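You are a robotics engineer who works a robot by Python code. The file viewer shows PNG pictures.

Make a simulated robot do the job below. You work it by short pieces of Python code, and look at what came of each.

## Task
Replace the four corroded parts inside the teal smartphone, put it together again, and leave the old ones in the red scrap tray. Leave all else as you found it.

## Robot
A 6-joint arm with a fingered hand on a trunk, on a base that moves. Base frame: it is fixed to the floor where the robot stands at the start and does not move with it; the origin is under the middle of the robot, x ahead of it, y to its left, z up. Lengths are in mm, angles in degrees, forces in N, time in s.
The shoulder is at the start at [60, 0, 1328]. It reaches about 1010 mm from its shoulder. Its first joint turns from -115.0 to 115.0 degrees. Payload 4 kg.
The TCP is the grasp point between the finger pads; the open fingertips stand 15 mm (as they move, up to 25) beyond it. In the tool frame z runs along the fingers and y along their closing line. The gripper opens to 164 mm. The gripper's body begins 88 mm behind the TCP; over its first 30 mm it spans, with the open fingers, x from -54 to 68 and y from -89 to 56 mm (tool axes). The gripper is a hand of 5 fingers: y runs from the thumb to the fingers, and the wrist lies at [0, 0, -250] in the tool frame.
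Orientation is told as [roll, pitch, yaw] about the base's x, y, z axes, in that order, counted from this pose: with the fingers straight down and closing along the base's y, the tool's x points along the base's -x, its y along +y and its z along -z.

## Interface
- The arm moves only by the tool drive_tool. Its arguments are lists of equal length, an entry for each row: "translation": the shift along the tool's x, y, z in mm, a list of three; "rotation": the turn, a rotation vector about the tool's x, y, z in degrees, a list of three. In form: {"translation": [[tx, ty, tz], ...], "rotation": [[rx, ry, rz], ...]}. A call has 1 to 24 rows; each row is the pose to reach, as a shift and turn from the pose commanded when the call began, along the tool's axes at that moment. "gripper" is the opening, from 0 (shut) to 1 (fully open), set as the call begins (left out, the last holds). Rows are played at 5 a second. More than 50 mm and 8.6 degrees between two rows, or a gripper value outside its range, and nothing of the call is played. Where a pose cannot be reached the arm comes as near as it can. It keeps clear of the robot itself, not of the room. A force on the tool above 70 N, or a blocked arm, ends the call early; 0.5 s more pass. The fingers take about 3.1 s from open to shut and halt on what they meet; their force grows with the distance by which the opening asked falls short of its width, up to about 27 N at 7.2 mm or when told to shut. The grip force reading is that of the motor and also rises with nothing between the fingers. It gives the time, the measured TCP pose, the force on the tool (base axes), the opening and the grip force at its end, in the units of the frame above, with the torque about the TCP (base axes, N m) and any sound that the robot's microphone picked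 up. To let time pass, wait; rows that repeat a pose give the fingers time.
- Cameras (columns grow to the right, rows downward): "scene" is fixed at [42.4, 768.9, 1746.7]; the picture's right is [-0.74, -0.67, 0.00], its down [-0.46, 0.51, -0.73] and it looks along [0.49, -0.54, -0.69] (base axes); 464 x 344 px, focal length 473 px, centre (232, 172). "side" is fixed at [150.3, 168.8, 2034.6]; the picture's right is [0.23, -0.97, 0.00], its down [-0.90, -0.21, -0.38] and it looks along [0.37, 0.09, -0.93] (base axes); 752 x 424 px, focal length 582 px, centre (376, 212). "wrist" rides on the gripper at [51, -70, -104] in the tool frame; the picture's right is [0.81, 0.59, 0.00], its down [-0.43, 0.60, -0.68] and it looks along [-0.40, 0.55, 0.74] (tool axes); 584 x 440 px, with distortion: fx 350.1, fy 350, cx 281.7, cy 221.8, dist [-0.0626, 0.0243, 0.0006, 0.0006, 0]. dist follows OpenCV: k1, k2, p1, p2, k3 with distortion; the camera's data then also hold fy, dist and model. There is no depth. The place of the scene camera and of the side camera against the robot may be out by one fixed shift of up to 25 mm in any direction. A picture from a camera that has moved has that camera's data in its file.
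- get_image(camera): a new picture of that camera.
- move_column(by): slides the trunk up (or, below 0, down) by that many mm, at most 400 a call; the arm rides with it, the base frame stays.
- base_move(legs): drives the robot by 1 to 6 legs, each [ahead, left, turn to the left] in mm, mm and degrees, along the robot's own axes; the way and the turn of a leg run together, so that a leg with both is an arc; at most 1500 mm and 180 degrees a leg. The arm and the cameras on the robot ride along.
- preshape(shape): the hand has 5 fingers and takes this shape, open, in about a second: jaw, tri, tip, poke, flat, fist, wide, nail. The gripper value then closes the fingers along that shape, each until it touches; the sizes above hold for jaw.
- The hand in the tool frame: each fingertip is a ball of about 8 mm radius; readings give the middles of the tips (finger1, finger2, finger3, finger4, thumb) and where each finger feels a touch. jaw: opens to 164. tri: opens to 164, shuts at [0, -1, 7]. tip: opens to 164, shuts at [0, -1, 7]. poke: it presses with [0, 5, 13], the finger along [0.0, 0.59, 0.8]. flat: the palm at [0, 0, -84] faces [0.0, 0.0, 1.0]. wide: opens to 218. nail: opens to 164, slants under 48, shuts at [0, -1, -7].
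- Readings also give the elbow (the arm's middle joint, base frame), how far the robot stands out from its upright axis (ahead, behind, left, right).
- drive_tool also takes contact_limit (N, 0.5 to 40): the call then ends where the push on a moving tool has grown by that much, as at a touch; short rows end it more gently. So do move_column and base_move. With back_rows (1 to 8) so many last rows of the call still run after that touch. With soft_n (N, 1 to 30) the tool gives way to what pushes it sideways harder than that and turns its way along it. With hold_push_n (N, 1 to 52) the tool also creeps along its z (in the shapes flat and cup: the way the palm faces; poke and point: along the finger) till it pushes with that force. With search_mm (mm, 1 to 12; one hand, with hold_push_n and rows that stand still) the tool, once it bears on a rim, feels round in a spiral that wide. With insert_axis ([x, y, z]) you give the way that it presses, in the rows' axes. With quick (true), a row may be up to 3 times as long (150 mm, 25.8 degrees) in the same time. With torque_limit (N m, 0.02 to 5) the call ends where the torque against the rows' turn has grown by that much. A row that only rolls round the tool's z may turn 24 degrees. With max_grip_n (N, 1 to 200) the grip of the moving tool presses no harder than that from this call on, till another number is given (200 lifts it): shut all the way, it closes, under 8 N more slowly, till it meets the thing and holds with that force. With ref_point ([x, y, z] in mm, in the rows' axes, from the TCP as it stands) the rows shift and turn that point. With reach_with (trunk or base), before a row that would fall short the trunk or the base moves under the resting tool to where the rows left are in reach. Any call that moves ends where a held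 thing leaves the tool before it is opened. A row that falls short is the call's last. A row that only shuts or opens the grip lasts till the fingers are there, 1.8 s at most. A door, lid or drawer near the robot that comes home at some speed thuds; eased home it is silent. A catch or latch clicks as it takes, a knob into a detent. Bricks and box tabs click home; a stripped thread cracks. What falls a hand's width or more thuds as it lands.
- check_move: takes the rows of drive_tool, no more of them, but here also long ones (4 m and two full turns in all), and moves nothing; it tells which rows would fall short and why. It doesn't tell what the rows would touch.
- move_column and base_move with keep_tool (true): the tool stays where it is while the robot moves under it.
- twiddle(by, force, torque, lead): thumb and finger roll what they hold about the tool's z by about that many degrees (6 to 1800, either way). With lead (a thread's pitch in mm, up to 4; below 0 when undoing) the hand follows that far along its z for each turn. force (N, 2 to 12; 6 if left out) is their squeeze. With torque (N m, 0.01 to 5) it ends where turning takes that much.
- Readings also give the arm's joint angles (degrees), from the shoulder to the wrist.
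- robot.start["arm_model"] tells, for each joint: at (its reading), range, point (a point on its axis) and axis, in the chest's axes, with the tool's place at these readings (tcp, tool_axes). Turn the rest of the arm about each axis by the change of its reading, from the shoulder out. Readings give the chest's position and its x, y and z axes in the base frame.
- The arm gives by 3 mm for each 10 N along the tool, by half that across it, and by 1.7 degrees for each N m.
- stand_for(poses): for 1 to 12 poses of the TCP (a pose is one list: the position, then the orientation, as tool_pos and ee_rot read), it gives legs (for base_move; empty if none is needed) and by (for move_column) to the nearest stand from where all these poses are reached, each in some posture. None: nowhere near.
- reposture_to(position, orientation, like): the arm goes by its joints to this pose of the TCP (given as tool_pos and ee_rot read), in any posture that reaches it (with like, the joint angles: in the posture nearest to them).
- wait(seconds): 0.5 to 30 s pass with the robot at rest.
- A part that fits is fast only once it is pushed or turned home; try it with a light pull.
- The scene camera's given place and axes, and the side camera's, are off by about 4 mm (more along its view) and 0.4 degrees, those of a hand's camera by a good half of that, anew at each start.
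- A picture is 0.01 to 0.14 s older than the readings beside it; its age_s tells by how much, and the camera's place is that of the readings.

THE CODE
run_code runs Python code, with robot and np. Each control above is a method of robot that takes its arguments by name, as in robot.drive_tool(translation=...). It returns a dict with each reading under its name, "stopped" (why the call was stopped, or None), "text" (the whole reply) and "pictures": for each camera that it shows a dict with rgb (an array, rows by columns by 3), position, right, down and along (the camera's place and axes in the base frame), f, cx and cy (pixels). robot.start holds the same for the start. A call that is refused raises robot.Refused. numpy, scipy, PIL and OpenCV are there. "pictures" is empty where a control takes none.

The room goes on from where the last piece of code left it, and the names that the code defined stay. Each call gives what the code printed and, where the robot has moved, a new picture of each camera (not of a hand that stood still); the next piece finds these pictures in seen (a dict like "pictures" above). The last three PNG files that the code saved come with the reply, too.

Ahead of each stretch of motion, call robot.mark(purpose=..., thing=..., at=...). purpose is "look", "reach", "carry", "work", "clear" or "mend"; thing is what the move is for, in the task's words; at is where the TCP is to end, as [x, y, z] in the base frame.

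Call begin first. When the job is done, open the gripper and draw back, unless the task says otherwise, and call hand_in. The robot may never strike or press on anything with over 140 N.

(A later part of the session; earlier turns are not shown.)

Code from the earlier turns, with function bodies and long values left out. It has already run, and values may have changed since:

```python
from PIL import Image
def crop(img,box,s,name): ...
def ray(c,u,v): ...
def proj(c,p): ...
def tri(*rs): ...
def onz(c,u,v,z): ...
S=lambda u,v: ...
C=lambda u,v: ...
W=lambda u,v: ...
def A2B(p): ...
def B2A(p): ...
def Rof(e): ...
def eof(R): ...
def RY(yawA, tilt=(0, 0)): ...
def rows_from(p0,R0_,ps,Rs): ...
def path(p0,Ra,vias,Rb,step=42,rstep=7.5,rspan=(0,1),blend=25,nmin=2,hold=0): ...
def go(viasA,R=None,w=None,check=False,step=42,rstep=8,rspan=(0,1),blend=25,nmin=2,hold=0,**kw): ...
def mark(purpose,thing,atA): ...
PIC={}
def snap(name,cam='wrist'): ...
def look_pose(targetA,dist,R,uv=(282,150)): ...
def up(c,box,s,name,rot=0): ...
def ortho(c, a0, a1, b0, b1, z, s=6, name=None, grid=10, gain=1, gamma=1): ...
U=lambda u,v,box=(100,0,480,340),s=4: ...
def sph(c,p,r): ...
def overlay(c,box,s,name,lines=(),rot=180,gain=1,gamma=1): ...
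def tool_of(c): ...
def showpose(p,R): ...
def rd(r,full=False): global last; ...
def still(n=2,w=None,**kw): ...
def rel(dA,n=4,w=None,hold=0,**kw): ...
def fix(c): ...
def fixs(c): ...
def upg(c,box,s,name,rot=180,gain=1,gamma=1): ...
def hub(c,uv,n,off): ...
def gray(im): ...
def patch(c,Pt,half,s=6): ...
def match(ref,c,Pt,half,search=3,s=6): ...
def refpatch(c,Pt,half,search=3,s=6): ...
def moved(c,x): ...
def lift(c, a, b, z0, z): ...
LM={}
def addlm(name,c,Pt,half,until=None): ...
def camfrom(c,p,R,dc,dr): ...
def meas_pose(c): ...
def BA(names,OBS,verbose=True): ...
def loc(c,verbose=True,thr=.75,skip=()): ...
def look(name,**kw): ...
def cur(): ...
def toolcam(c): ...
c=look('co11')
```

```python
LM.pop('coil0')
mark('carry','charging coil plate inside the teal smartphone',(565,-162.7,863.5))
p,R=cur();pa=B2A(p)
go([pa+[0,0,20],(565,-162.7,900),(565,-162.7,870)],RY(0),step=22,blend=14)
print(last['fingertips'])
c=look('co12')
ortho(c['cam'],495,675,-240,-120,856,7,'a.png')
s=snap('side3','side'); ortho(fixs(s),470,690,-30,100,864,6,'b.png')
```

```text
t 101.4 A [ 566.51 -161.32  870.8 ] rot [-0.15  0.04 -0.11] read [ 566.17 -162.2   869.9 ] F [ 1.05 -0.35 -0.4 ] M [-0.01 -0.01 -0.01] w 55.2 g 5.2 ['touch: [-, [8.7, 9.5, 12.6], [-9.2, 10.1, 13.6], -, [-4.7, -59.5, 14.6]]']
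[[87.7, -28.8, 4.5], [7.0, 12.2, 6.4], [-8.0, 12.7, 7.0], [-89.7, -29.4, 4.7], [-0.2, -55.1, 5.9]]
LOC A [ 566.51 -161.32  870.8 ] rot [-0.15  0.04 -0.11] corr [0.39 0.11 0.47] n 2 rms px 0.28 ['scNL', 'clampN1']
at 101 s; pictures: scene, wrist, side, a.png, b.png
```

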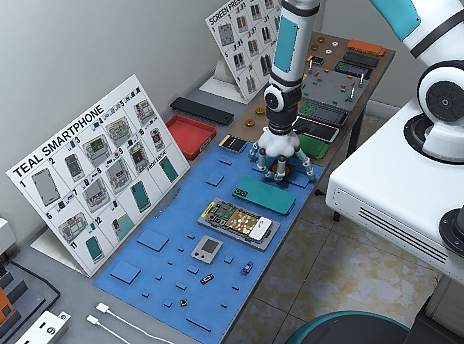

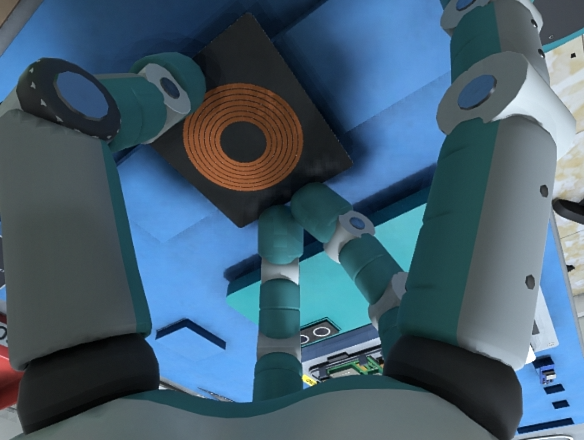

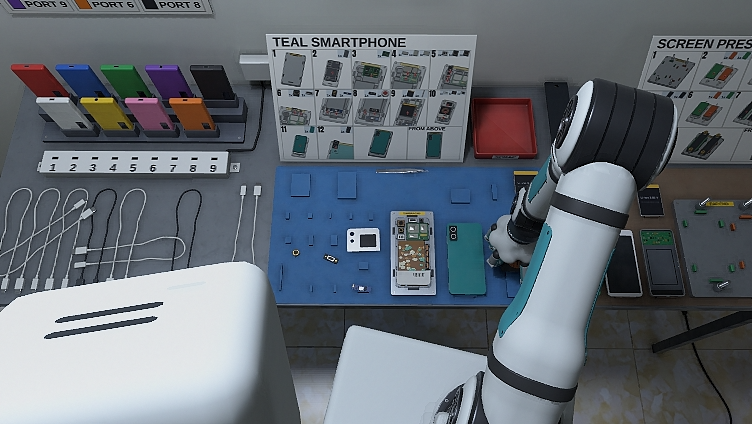

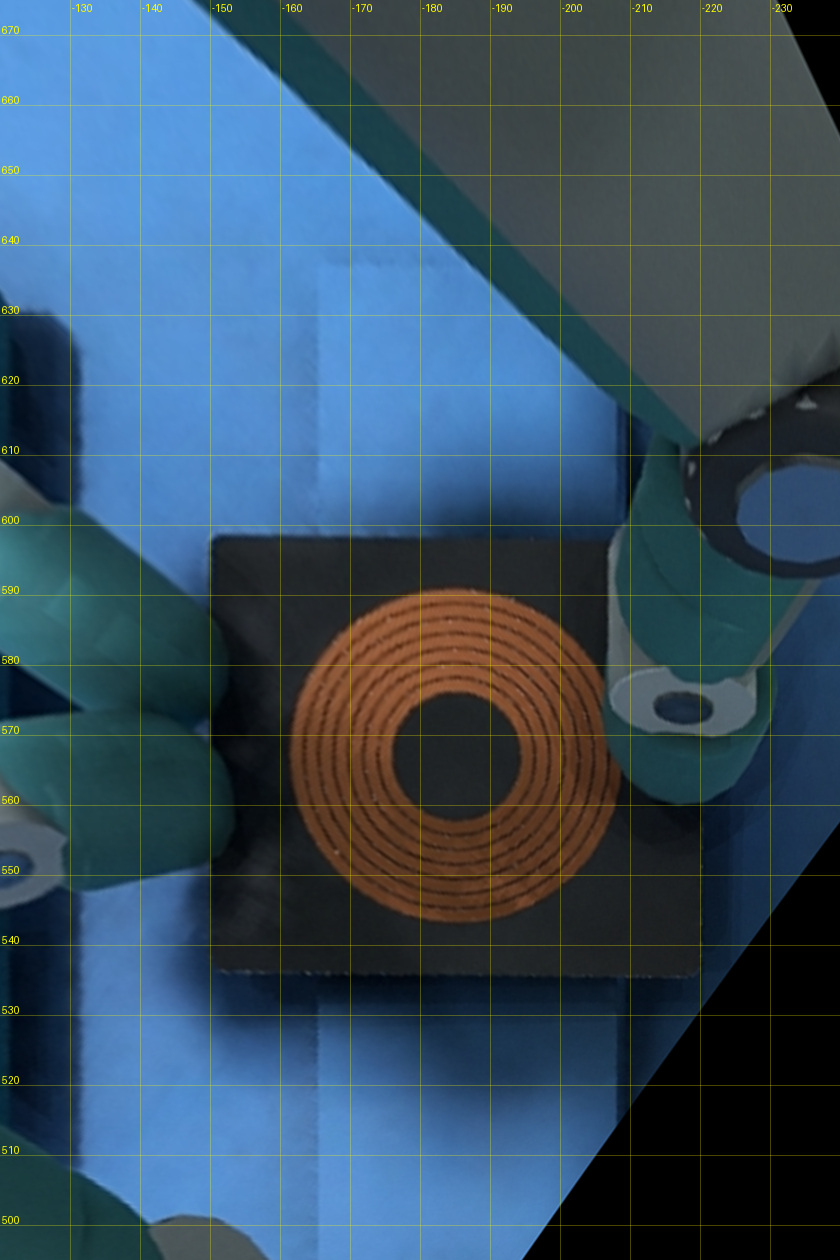

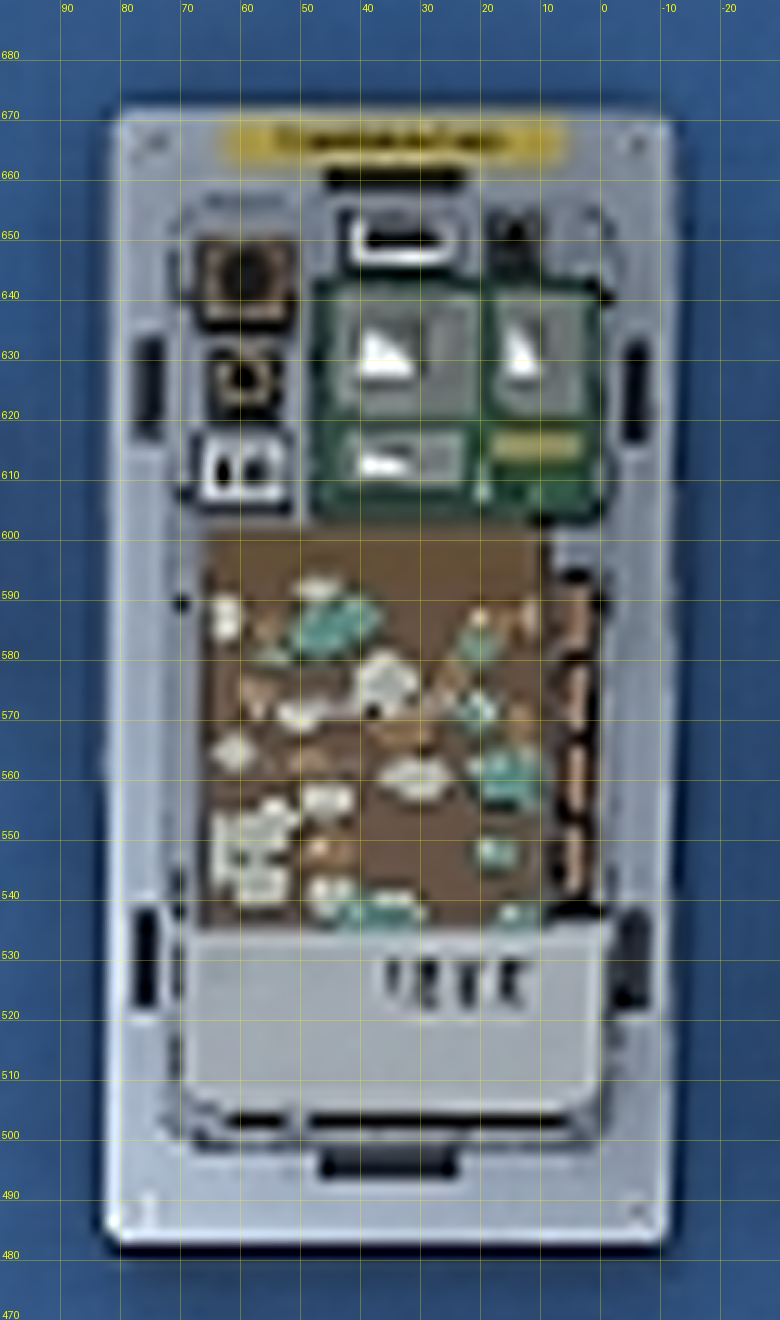

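```python
rel((0,-0.5,-9.5),7,contact_limit=1.5)
print(last['fingertips'])
```

```text
t 103.3 A [ 566.17 -162.85  864.15] rot [-0.11  0.04 -0.13] read [ 565.92 -163.27  863.3 ] F [-0.48 -0.3   0.5 ] M [-0.03 -0.01 -0.01] w 55.3 g 6.2 ['touch: [-, [9.3, 10.1, 13.1], [-9.6, 9.3, 13.3], -, [-3.1, -59.1, 14.0]]', "stopped in row 7: the force on the tool changed by as much as was asked; the commanded pose now lies on the row's line, as far along as the tool got"]
[[87.7, -28.8, 4.5], [7.0, 12.2, 6.4], [-8.0, 12.7, 7.0], [-89.7, -29.4, 4.7], [-0.2, -55.1, 5.9]]
at 103 s; pictures: scene, wrist, side
```

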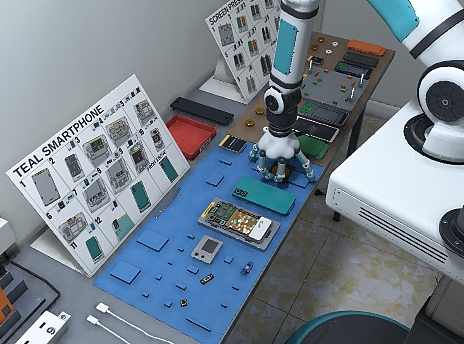

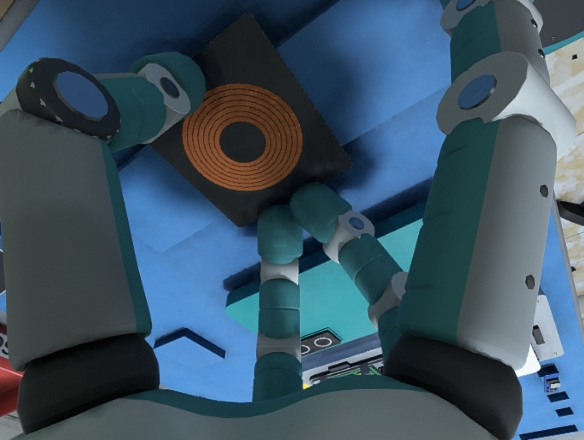

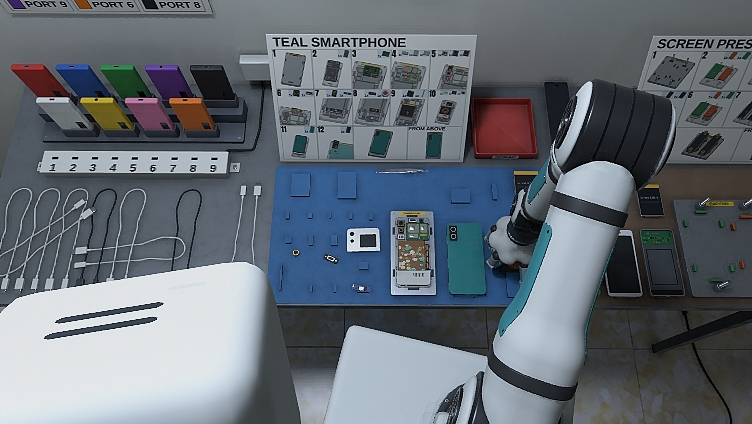

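```python
mark('clear','charging coil plate inside the teal smartphone',(566,-166,895))
def rows(dAs,**kw):
    p,R=cur(); T=[(R.T@A2B(d)).tolist() for d in dAs]
    if 'w' in kw: kw['gripper']=float(np.clip(kw.pop('w')/164,0,1))
    return rd(robot.drive_tool(translation=T,rotation=[[0,0,0]]*len(T),**kw))
rows([(0,0,0),(0,-1,3),(0,-3,12),(0,-3,24),(0,-3,32)],w=100)
c=look('co13')
ortho(c['cam'],495,675,-240,-120,850,7,'a.png')
```

```text
t 105.6 A [ 564.87 -164.32  894.97] rot [-0.22 -0.   -0.05] read [ 565.43 -164.49  894.5 ] F [ 0.39 -0.09 -0.2 ] M [ 0.03 -0.02  0.03] w 100.0 g 0.0 []
LOC A [ 564.64 -164.11  895.29] rot [-0.21 -0.01 -0.05] corr [-1.38  0.7   0.45] n 1 rms px 0.14 ['labL']
at 106 s; pictures: scene, wrist, side, a.png
```

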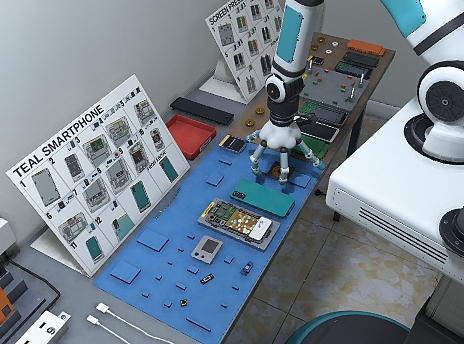

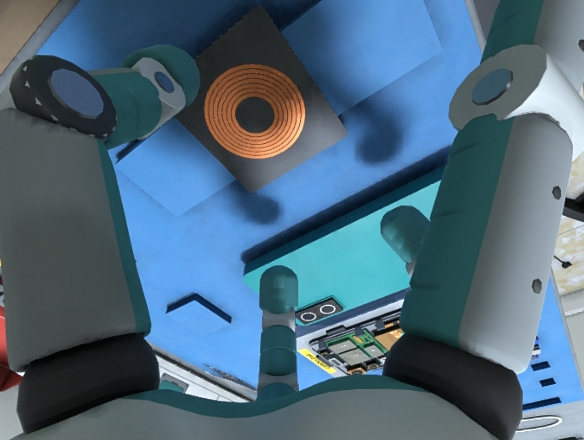

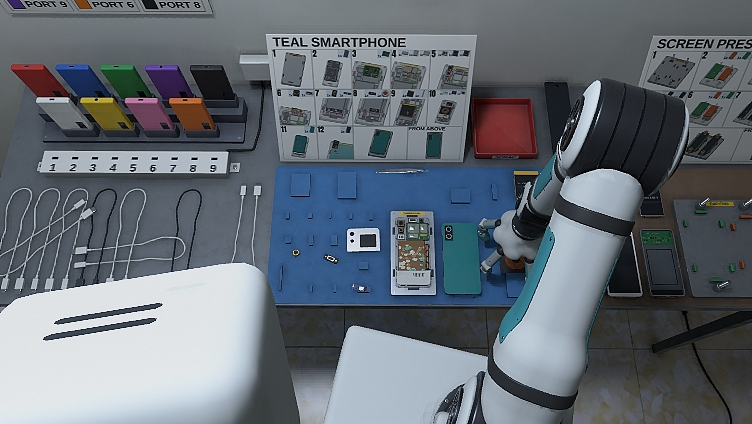

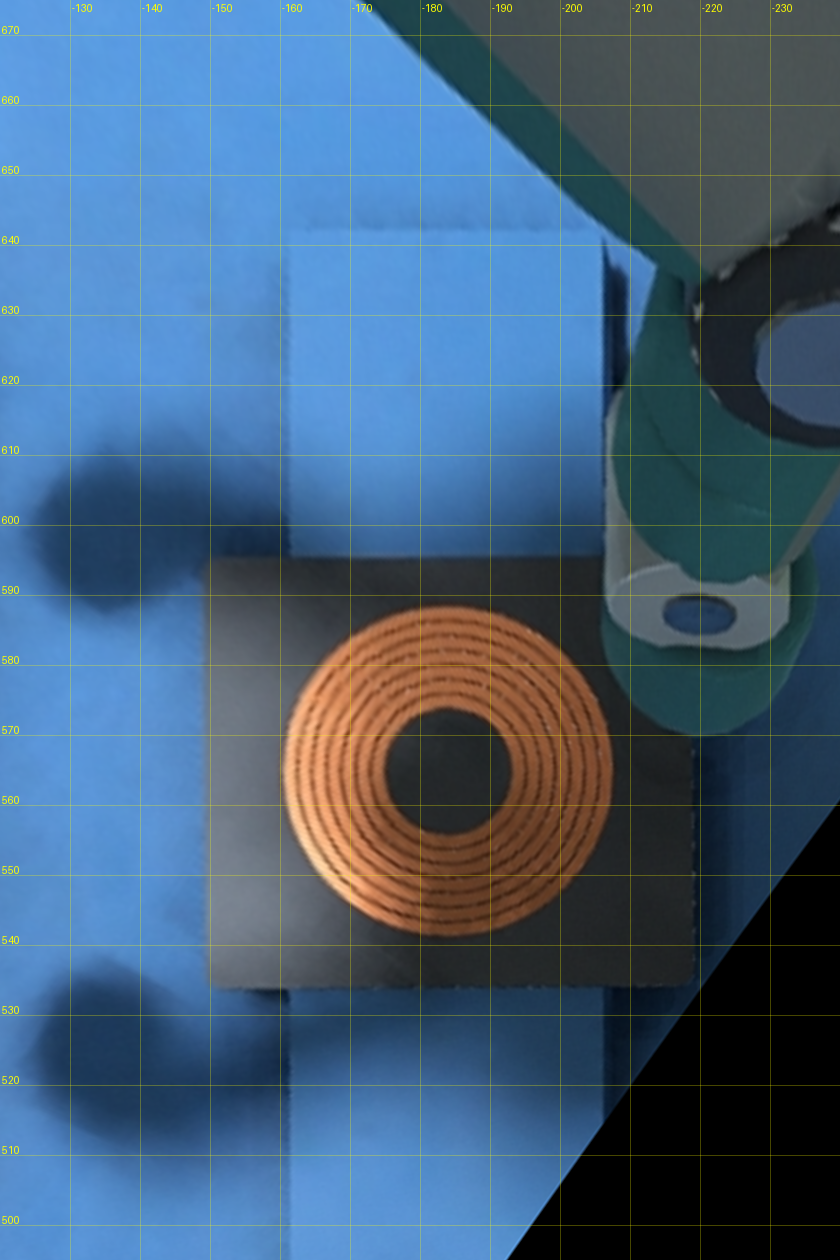

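```python
mark('reach','bottom plate inside the teal smartphone',(522.3,34,880))
go([(540,-60,908),(522.3,34,906),(522.3,34,890)],RY(-90),w=33,rspan=(0,.85),blend=30,step=26)
print(last['fingertips'])
c=look('bp1')
ortho(c['cam'],480,680,-15,85,864.8,7,'a.png')
up(c,(100,0,480,340),4,'b.png',180)
s=snap('side4','side'); ortho(fixs(s),470,690,-240,-10,858,5,'c.png')
```

```text
t 109.4 A [524.51  33.2  888.87] rot [  0.    -0.06 -89.53] read [521.99  33.41 889.8 ] F [ 0.15 -0.65  0.5 ] M [-0.01  0.02  0.  ] w 32.7 g 0.1 []
[[110.2, -34.8, -8.0], [14.2, 19.7, 6.7], [-15.4, 20.2, 7.6], [-110.8, -36.1, -8.7], [-0.2, -24.3, 6.3]]
LOC A [524.51  33.2  888.87] rot [  0.    -0.06 -89.53] corr [ 1.62  0.05 -0.88] n 4 rms px 1.12 ['scNL', 'slot1', 'slot2', 'bpc']
at 109 s; pictures: scene, wrist, side, a.png, b.png, c.png
```

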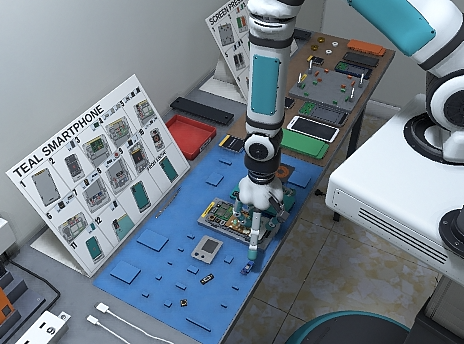

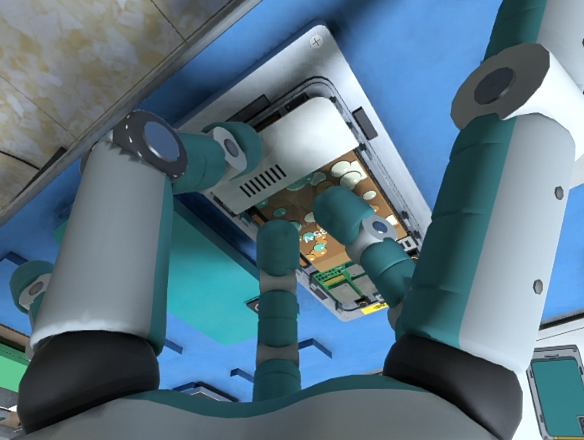

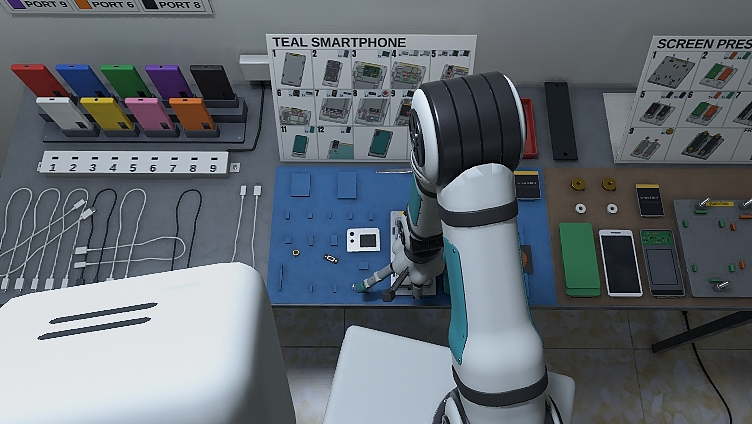

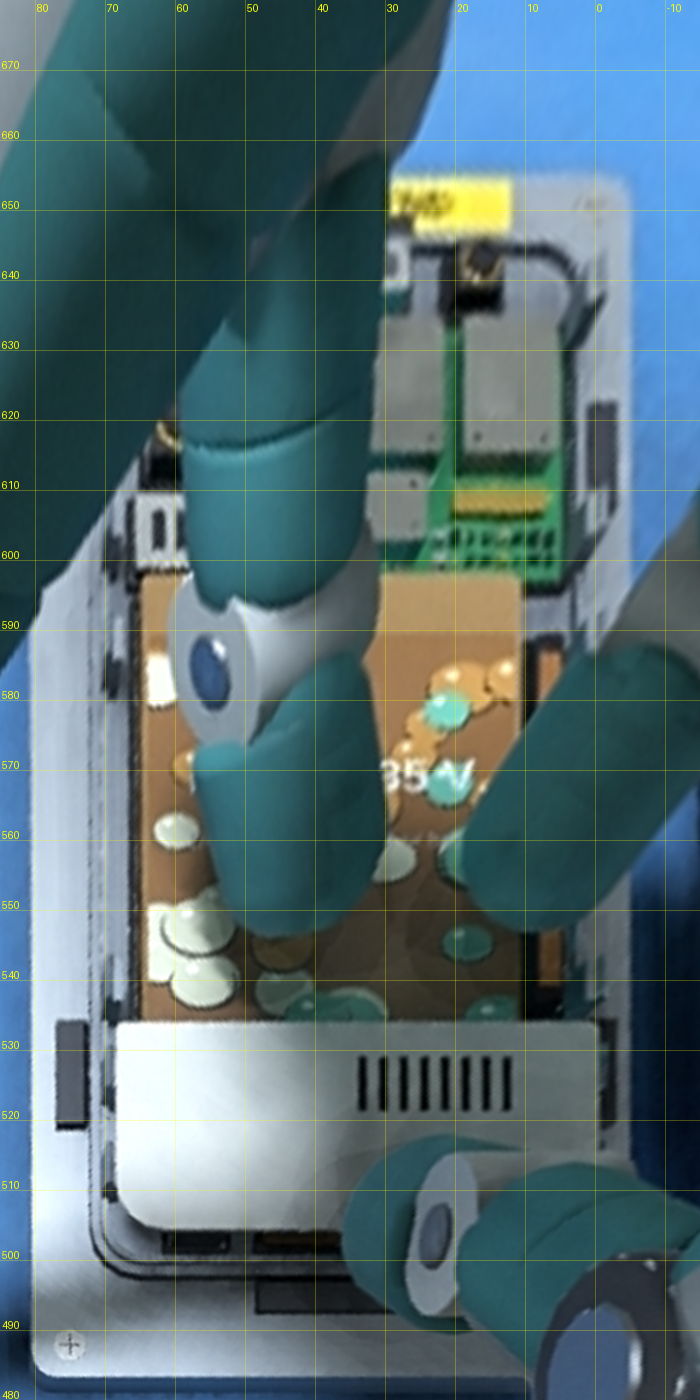

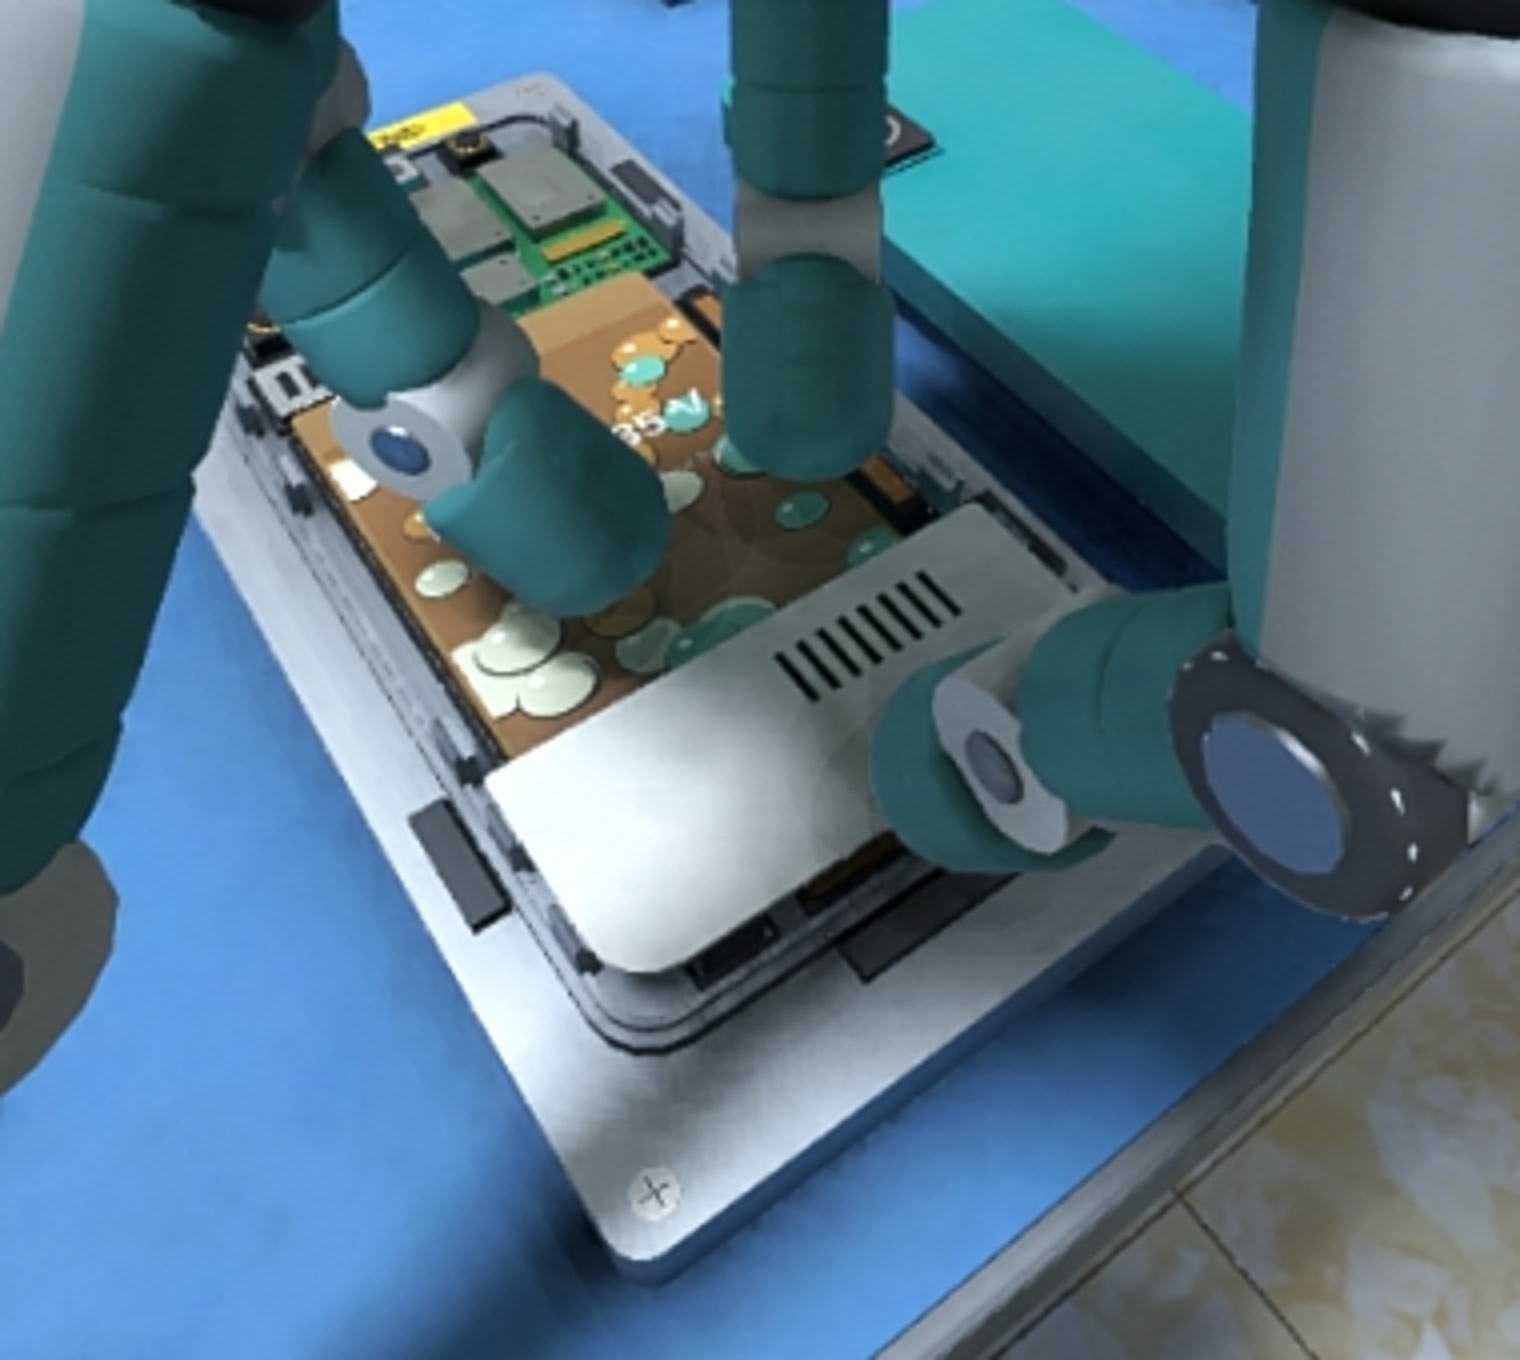

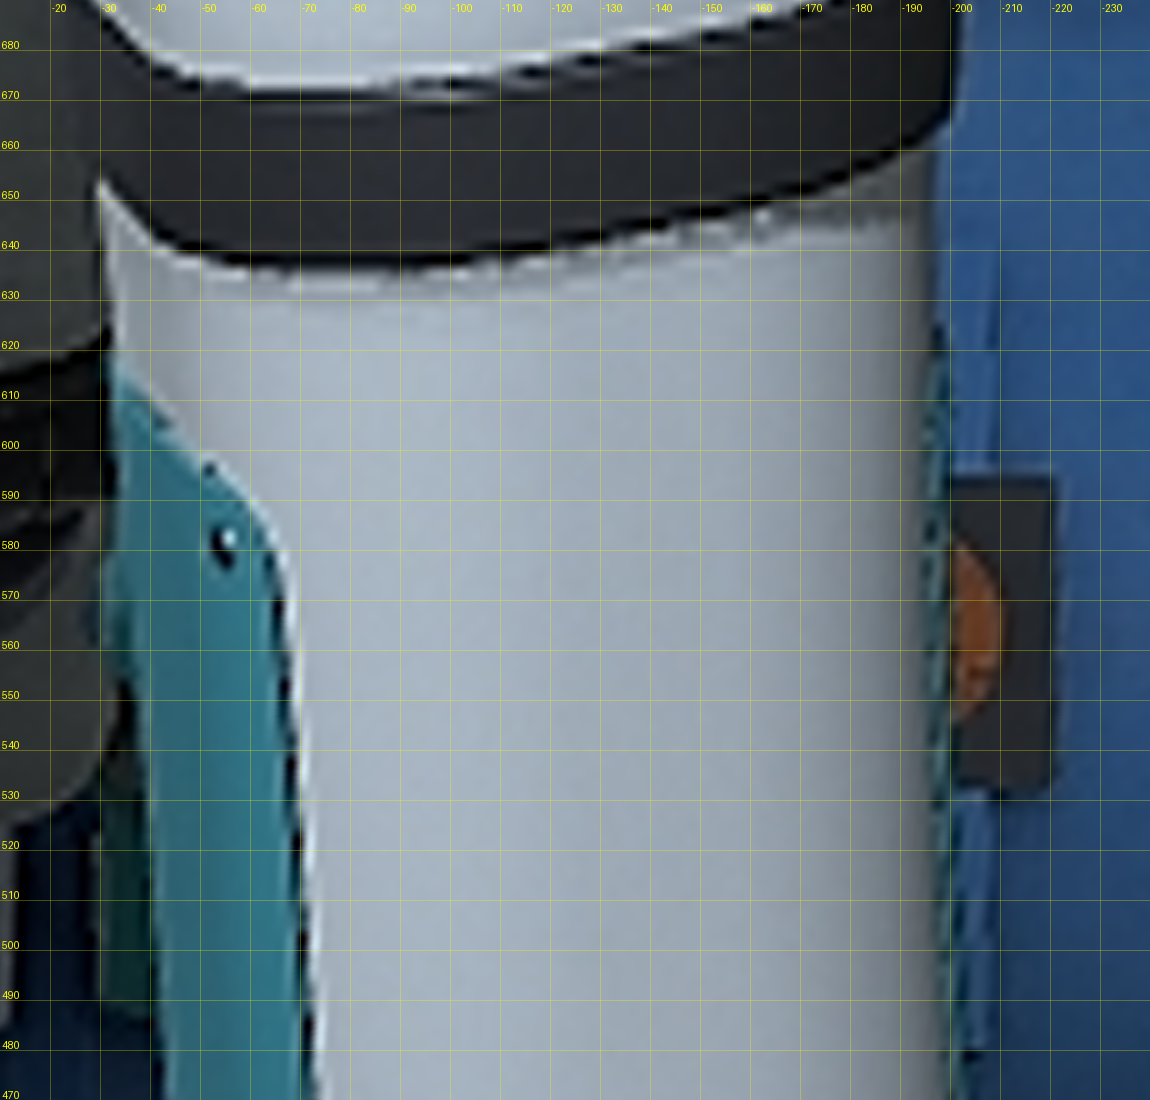

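```python
cA,cB=PIC['co1']['cam'],PIC['bp1']['cam']
for n,c,a,b,z0,z,h in [('sim',cA,607,55.5,864.8,863.3,6),('shB',cA,609.5,23.5,864.8,862.8,4),('shA',cA,619,41,864.8,862.8,4),('shA2',cA,619,21,864.8,862.8,4),('cam2',cA,622,56.5,864.8,864,5),('gold',cA,611,15,864.8,861,3.5),('shC',cA,619,14.5,864.8,862.8,3.5),
    ('scNL9',cB,488,75,864.8,855.5,7),('clampNL1',cB,533,75,864.8,857.5,4),('clampNL2',cB,520,75,864.8,857.5,4),('bl1',cB,548,57,864.8,863.5,7),('bl2',cB,561,60,864.8,863.5,5),('bl3',cB,580,20,864.8,863.5,6),('scFR9',cB,651,1,864.8,855.5,6),('clampR',cB,616,0,864.8,857.5,7)]:
    addlm(n,c,lift(c,a,b,z0,z),h)
def gather(names,excl=lambda k,n:False,thr=.75):
    OBS=[]
    for k in names:
        c=PIC[k]['cam']
        for n,L in LM.items():
            if excl(k,n): continue
            m=match(L['ref'],c,L['P'],L['half'],search=2.5)
            if m and m[0]>thr: OBS.append((k,n,m[1],m[0]))
    return OBS
names=['ph1','cov_carry','cov_down','pl1','pl2','pl3','pl4','pl5','pl7','pl8','pl10','pl11','pl12','co1','co2','co5','co7','co11','bp1']
OBS=gather(names)
from collections import Counter
print(Counter(o[1] for o in OBS))
DC0=np.array([1.6,-1.6,-3.5])
dc1,dr1,POS,LP=BA(names,OBS)
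```

```text
Counter({'scFL': 15, 'scFL0': 13, 'labL': 10, 'clampL1': 8, 's5b': 7, 'slot1': 7, 'clampL2': 7, 'R1': 7, 'clampN1': 6, 'slot2': 6, 'gold': 6, 'bpc': 5, 'sim': 5, 'shB': 5, 'shA': 5, 'shA2': 5, 'cam2': 5, 'shC': 5, 'scNL': 4, 'txt': 4, 'txt2': 4, 's5a': 4, 'scNL9': 3, 'scFR': 3, 'm4': 2, 'clampN2': 2, 'clampNL1': 1, 'clampNL2': 1, 'bl1': 1, 'bl2': 1, 'bl3': 1, 'scFR9': 1, 'clampR': 1})
dc [ 3.5  -2.19 -5.01] dr [ 0.05 -0.01  0.07] rms px 0.08826362071288531
ph1 [580.9   49.47 924.28] [ 0.29  0.73 -1.12] [-0.01  0.01 -0.02]
cov_carry [566.82 -70.9  870.92] [-0.08 -0.06 -0.17] [-0.01  0.   -0.  ]
cov_down [566.18 -68.75 862.13] [-0.04  0.12  0.08] [ 0. -0.  0.]
pl1 [567.34  38.95 899.27] [0.17 0.46 0.49] [ 0.02 -0.04  0.01]
pl2 [631.48  34.8  895.31] [-0.72 -0.32 -0.03] [-0.    0.01 -0.  ]
pl3 [633.64  32.76 886.22] [0.07 0.59 0.05] [-0.   -0.    0.02]
pl4 [633.3   32.97 879.66] [-0.85  0.25 -0.65] [ 0.01  0.01 -0.  ]
pl5 [632.6   32.93 879.04] [-0.04 -0.07  0.16] [-0.01 -0.01 -0.  ]
pl7 [632.77  33.65 884.01] [ 1.04 -0.02  0.5 ] [ 0.01 -0.01 -0.  ]
pl8 [632.1   33.77 880.89] [ 0.42  0.2  -0.16] [0.01 0.01 0.  ]
pl10 [631.91  34.18 887.54] [ 0.23 -0.14  0.32] [ 0.   -0.   -0.01]
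pl11 [615.56 139.52 872.46] [-0.17 -0.53  0.17] [-0.01 -0.   -0.01]
pl12 [615.31 141.04 865.85] [ 0.02 -0.26  0.27] [-0.01 -0.01 -0.  ]
co1 [567.49  48.08 885.1 ] [-0.01 -0.46 -0.21] [ 0.    0.   -0.05]
co2 [566.92  49.16 879.05] [0.07 0.06 0.09] [ 0.01 -0.01  0.  ]
co5 [567.11  53.93 870.54] [-0.27 -0.3   0.11] [-0.02  0.06  0.02]
co7 [567.44  56.11 872.89] [-0.09 -0.79 -0.43] [-0.01 -0.    0.06]
co11 [568.1   57.68 880.9 ] [-0.47 -0.4   0.4 ] [ 0.   -0.03  0.01]
bp1 [523.36  33.18 889.64] [ 0.47  0.04 -0.11] [ 0.01  0.01 -0.02]
scFL [666.52  75.06 854.92] [ 0.85  1.04 -0.57]
scFR [666.37  -6.67 854.75] [ 0.4   0.07 -0.21]
labL [668.54  61.52 855.11] [ 0.37  0.85 -0.13]
txt [667.4   46.22 855.  ] [ 0.5   0.68 -0.31]
txt2 [666.9   21.13 855.6 ] [0.11 0.57 0.07]
clampL1 [631.92  75.93 857.57] [ 0.1   1.15 -0.04]
clampL2 [617.08  75.94 857.06] [ 0.03  1.19 -0.25]
R1 [696.04 -54.88 848.62] [ 0.1  -0.21 -0.09]
s5a [654.48 120.17 848.36] [ 0.49  1.56 -0.24]
scNL [489.81  75.76 855.12] [-1.09  1.91 -0.88]
clampN1 [496.49  46.08 857.58] [-1.07  1.13  0.04]
clampN2 [496.48  23.08 857.58] [-1.17  0.98  0.06]
slot1 [523.87  32.29 865.85] [-1.01  0.59  0.87]
slot2 [523.85  14.36 865.81] [-1.1   0.59  0.84]
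m4 [585.96 126.43 848.95] [ 0.05  1.6  -0.49]
s5b [655.16 121.3  848.24] [ 0.52  1.34 -0.54]
bpc [532.29  67.04 866.1 ] [-0.95  0.36  1.08]
scFL0 [665.84  75.07 854.94] [ 0.75  1.01 -0.48]
sim [608.23  57.66 862.61] [ 0.15  1.22 -0.69]
shB [610.75  24.9  862.61] [-0.23  0.65 -0.19]
shA [620.59  42.79 862.61] [-0.04  0.76 -0.19]
shA2 [620.34  22.23 862.8 ] [-0.29  0.51  0.  ]
cam2 [622.71  57.92 863.76] [ 0.04  0.91 -0.24]
gold [613.96  16.86 860.44] [ 0.1   0.68 -0.56]
shC [620.21  15.49 863.01] [-0.42  0.38  0.21]
scNL9 [489.76  75.38 855.17] [-0.79  1.14 -0.33]
clampNL1 [537.32  75.36 857.45] [-0.17  0.95 -0.05]
clampNL2 [523.42  75.42 857.43] [-0.35  1.01 -0.07]
bl1 [548.91  57.33 863.46] [-0.04  0.61 -0.04]
bl2 [562.21  60.36 863.5 ] [ 0.13  0.62 -0.  ]
bl3 [581.39  19.32 863.53] [ 0.13 -0.03  0.03]
scFR9 [665.51  -5.43 855.74] [ 0.45 -0.44  0.24]
clampR [625.36  -5.14 857.64] [ 0.26 -0.39  0.14]
at 109 s; pictures: none, as the robot has not moved
```

```python
dc,dr=dc1,dr1
for n in LP: LM[n]['P']=LP[n]
for k in names:
    c=PIC[k]; c['p'],c['R']=POS[k]; c['cam']=camfrom(c,*POS[k],dc,dr)
ims=[ortho(PIC['pl1']['cam'],495,665,-10,80,865.7,7,''),ortho(PIC['bp1']['cam'],495,665,-10,80,865.7,7,''),ortho(PIC['pl3']['cam'],495,665,-10,80,865.7,7,'')]
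def side_by(ims,name):
    I=Image.new('RGB',(sum(m.width for m in ims),max(m.height for m in ims)));x=0
    for m in ims: I.paste(m,(x,0)); x+=m.width
    I.save(name)
side_by(ims,'a.png')
print(showpose(*cur()))
```

```text
A [523.45  33.13 889.53] rot [  0.    -0.04 -89.6 ]
at 109 s; pictures: a.png
```

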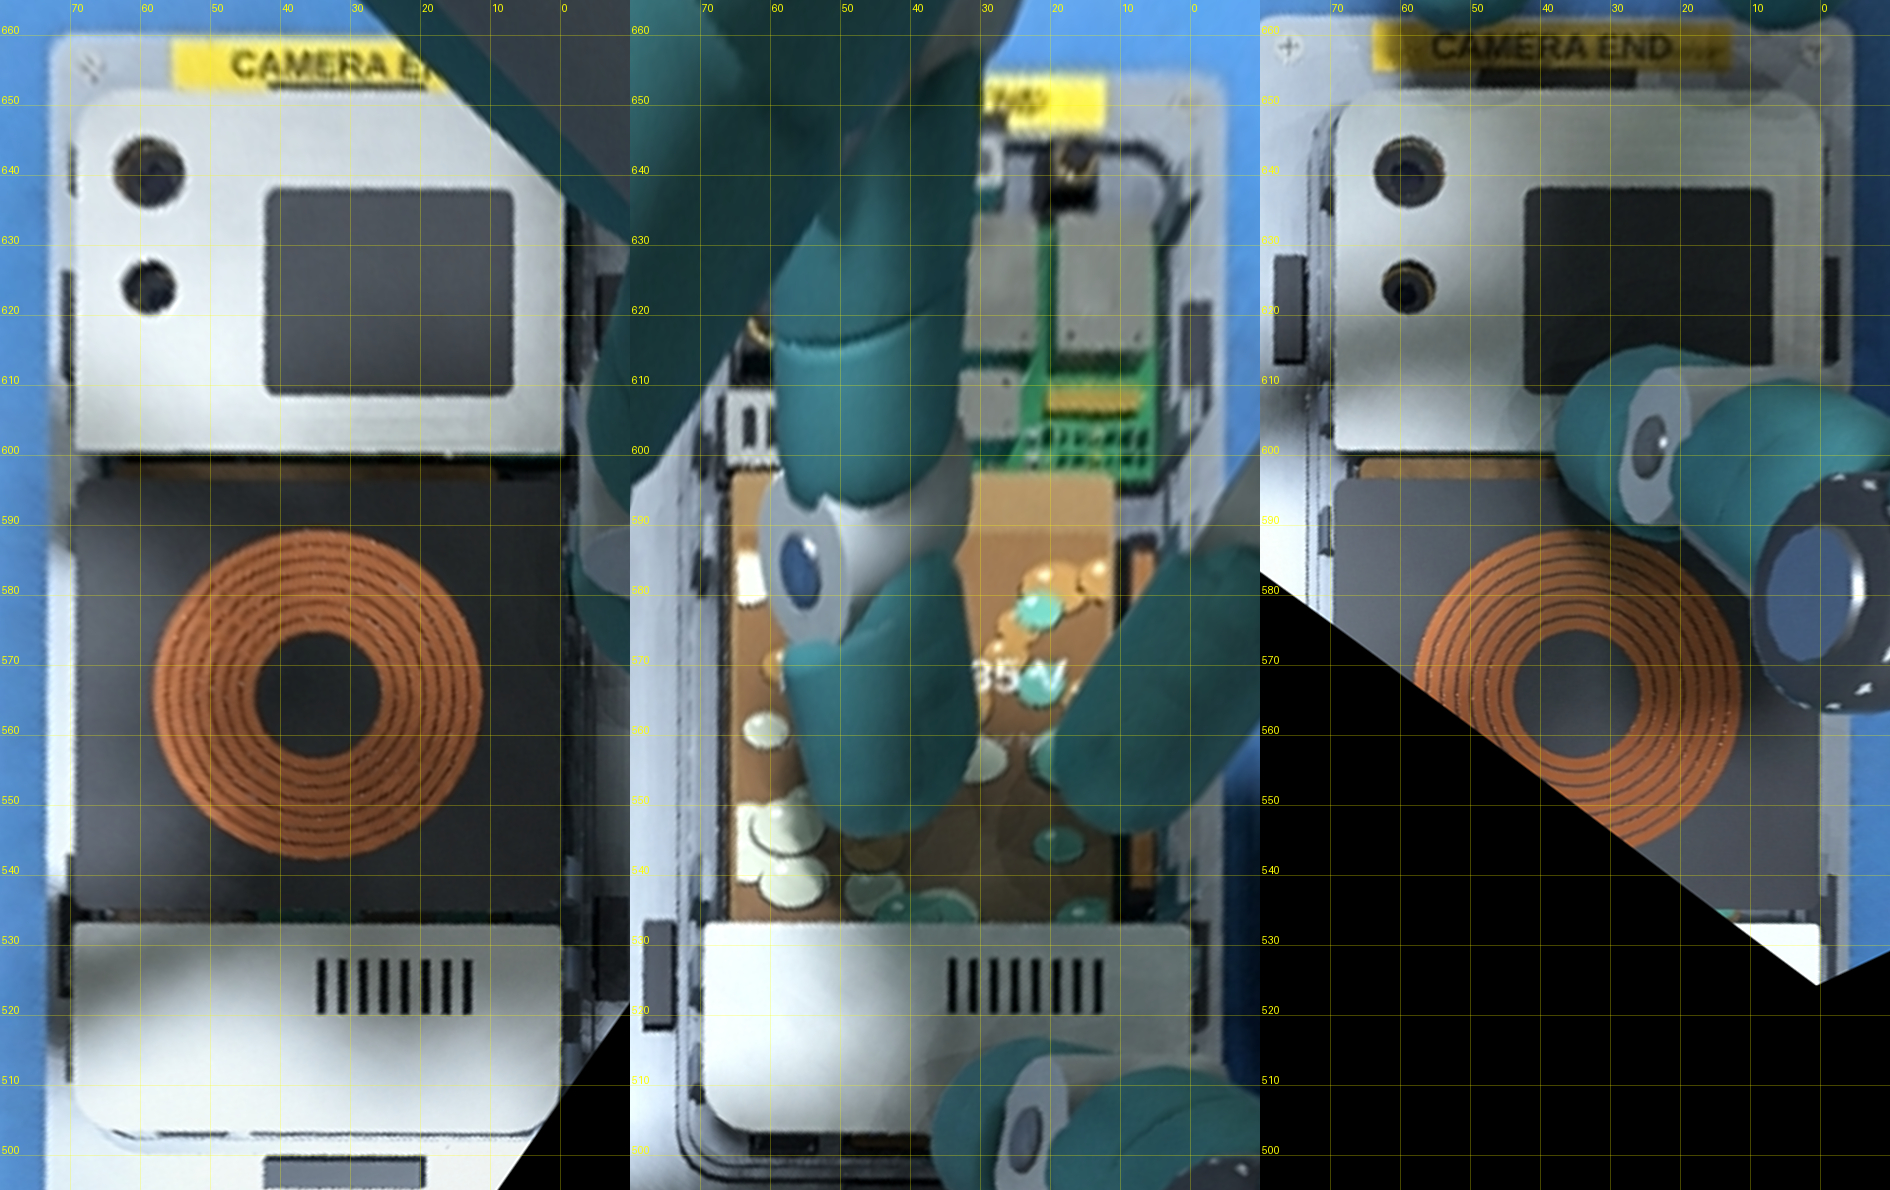

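```python
go([(522.1,34.7,879.8)],RY(-90),nmin=5,contact_limit=2)
c=look('bp2')
```

```text
t 110.8 A [522.61  34.22 879.54] rot [ -0.06  -0.09 -90.05] read [521.87  34.67 879.1 ] F [-0.79 -0.74  0.3 ] M [ 0.01 -0.02  0.  ] w 32.7 g 0.0 []
LOC A [522.61  34.22 879.54] rot [ -0.06  -0.09 -90.05] corr [ 0.48 -0.82 -0.28] n 12 rms px 0.17 ['scNL', 'slot1', 'slot2', 'bpc', 'gold', 'shC', 'scNL9', 'clampNL1', 'clampNL2', 'bl3', 'scFR9', 'clampR']
at 111 s; pictures: scene, wrist, side
```

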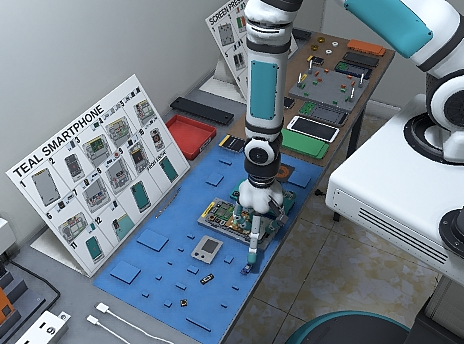

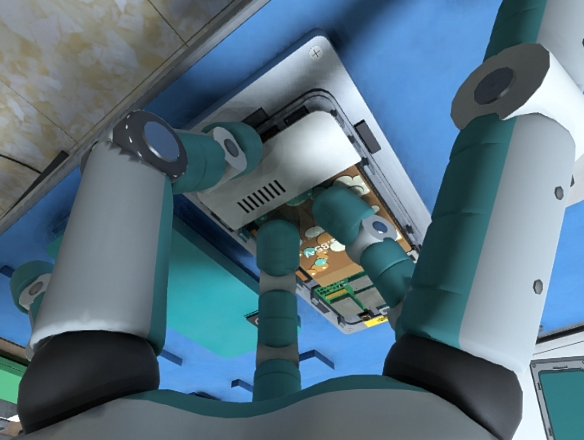

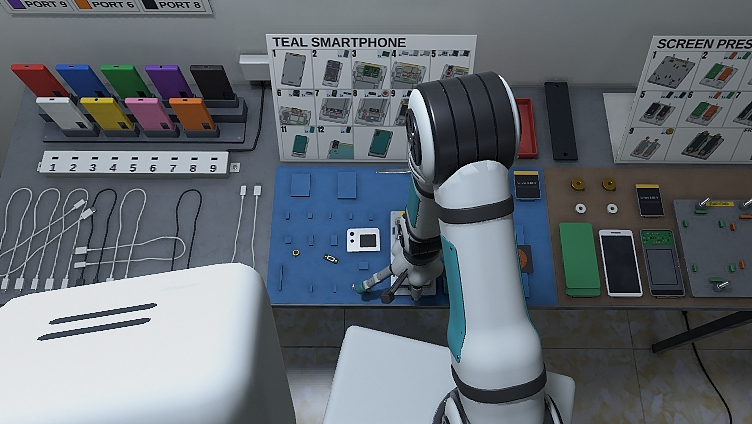

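```python
mark('work','bottom plate inside the teal smartphone',(522.5,34.5,884))
still(5,w=0,max_grip_n=6)
print(last['fingertips'])
c=look('bp3')
```

```text
t 113.3 A [522.1   34.16 879.95] rot [ -0.07  -0.1  -90.13] read [521.44  34.57 879.4 ] F [-0.22  0.36  1.5 ] M [0.02 0.03 0.01] w 6.9 g 0.0 ['mean force: [0.03, 0.15, 0.33]', 'touch: [-, -, -, -, [0.7, -12.0, 14.6]]', 'heard: pop', 'stopped in row 5: the held thing left the tool; the commanded pose is now the measured one']
[[112.3, -35.9, -10.2], [7.0, 9.5, 6.7], [-6.8, 9.8, 6.7], [-111.8, -36.3, -10.2], [0.5, -11.4, 5.7]]
LOC A [522.1   34.16 879.95] rot [ -0.07  -0.1  -90.13] corr [ 0.38 -0.8  -0.21] n 12 rms px 0.47 ['scNL', 'sim', 'gold', 'shC', 'scNL9', 'clampNL1', 'clampNL2', 'bl1', 'bl2', 'bl3', 'scFR9', 'clampR']
at 113 s; pictures: scene, wrist, side
```

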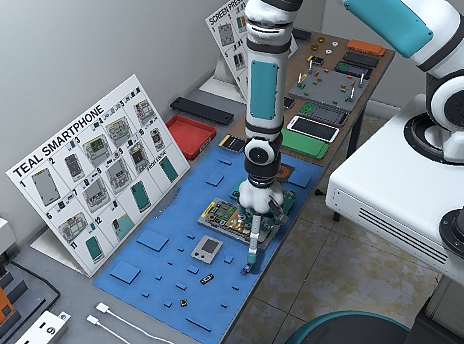

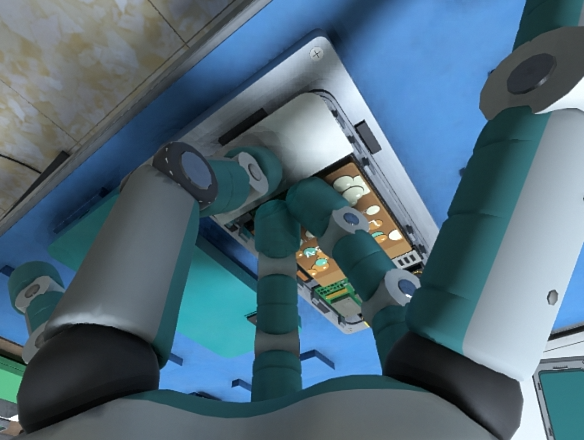

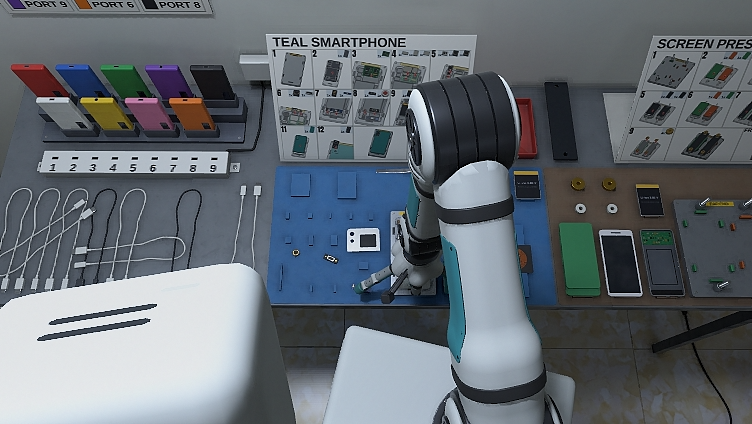

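```python
for n in ['slot1','slot2','bpc']: LM.pop(n,None)
c=look('bp4')
ortho(c['cam'],480,560,-15,85,865.7,12,'a.png',gamma=.8)
upg(c,(190,60,400,270),7,'b.png',gamma=.7)
s=snap('scene5','scene'); crop(s['rgb'],(210,195,290,260),16,'c.png')
```

```text
LOC A [522.1   34.16 879.95] rot [ -0.07  -0.1  -90.13] corr [ 0.38 -0.8  -0.21] n 12 rms px 0.47 ['scNL', 'sim', 'gold', 'shC', 'scNL9', 'clampNL1', 'clampNL2', 'bl1', 'bl2', 'bl3', 'scFR9', 'clampR']
at 113 s; pictures: a.png, b.png, c.png
```

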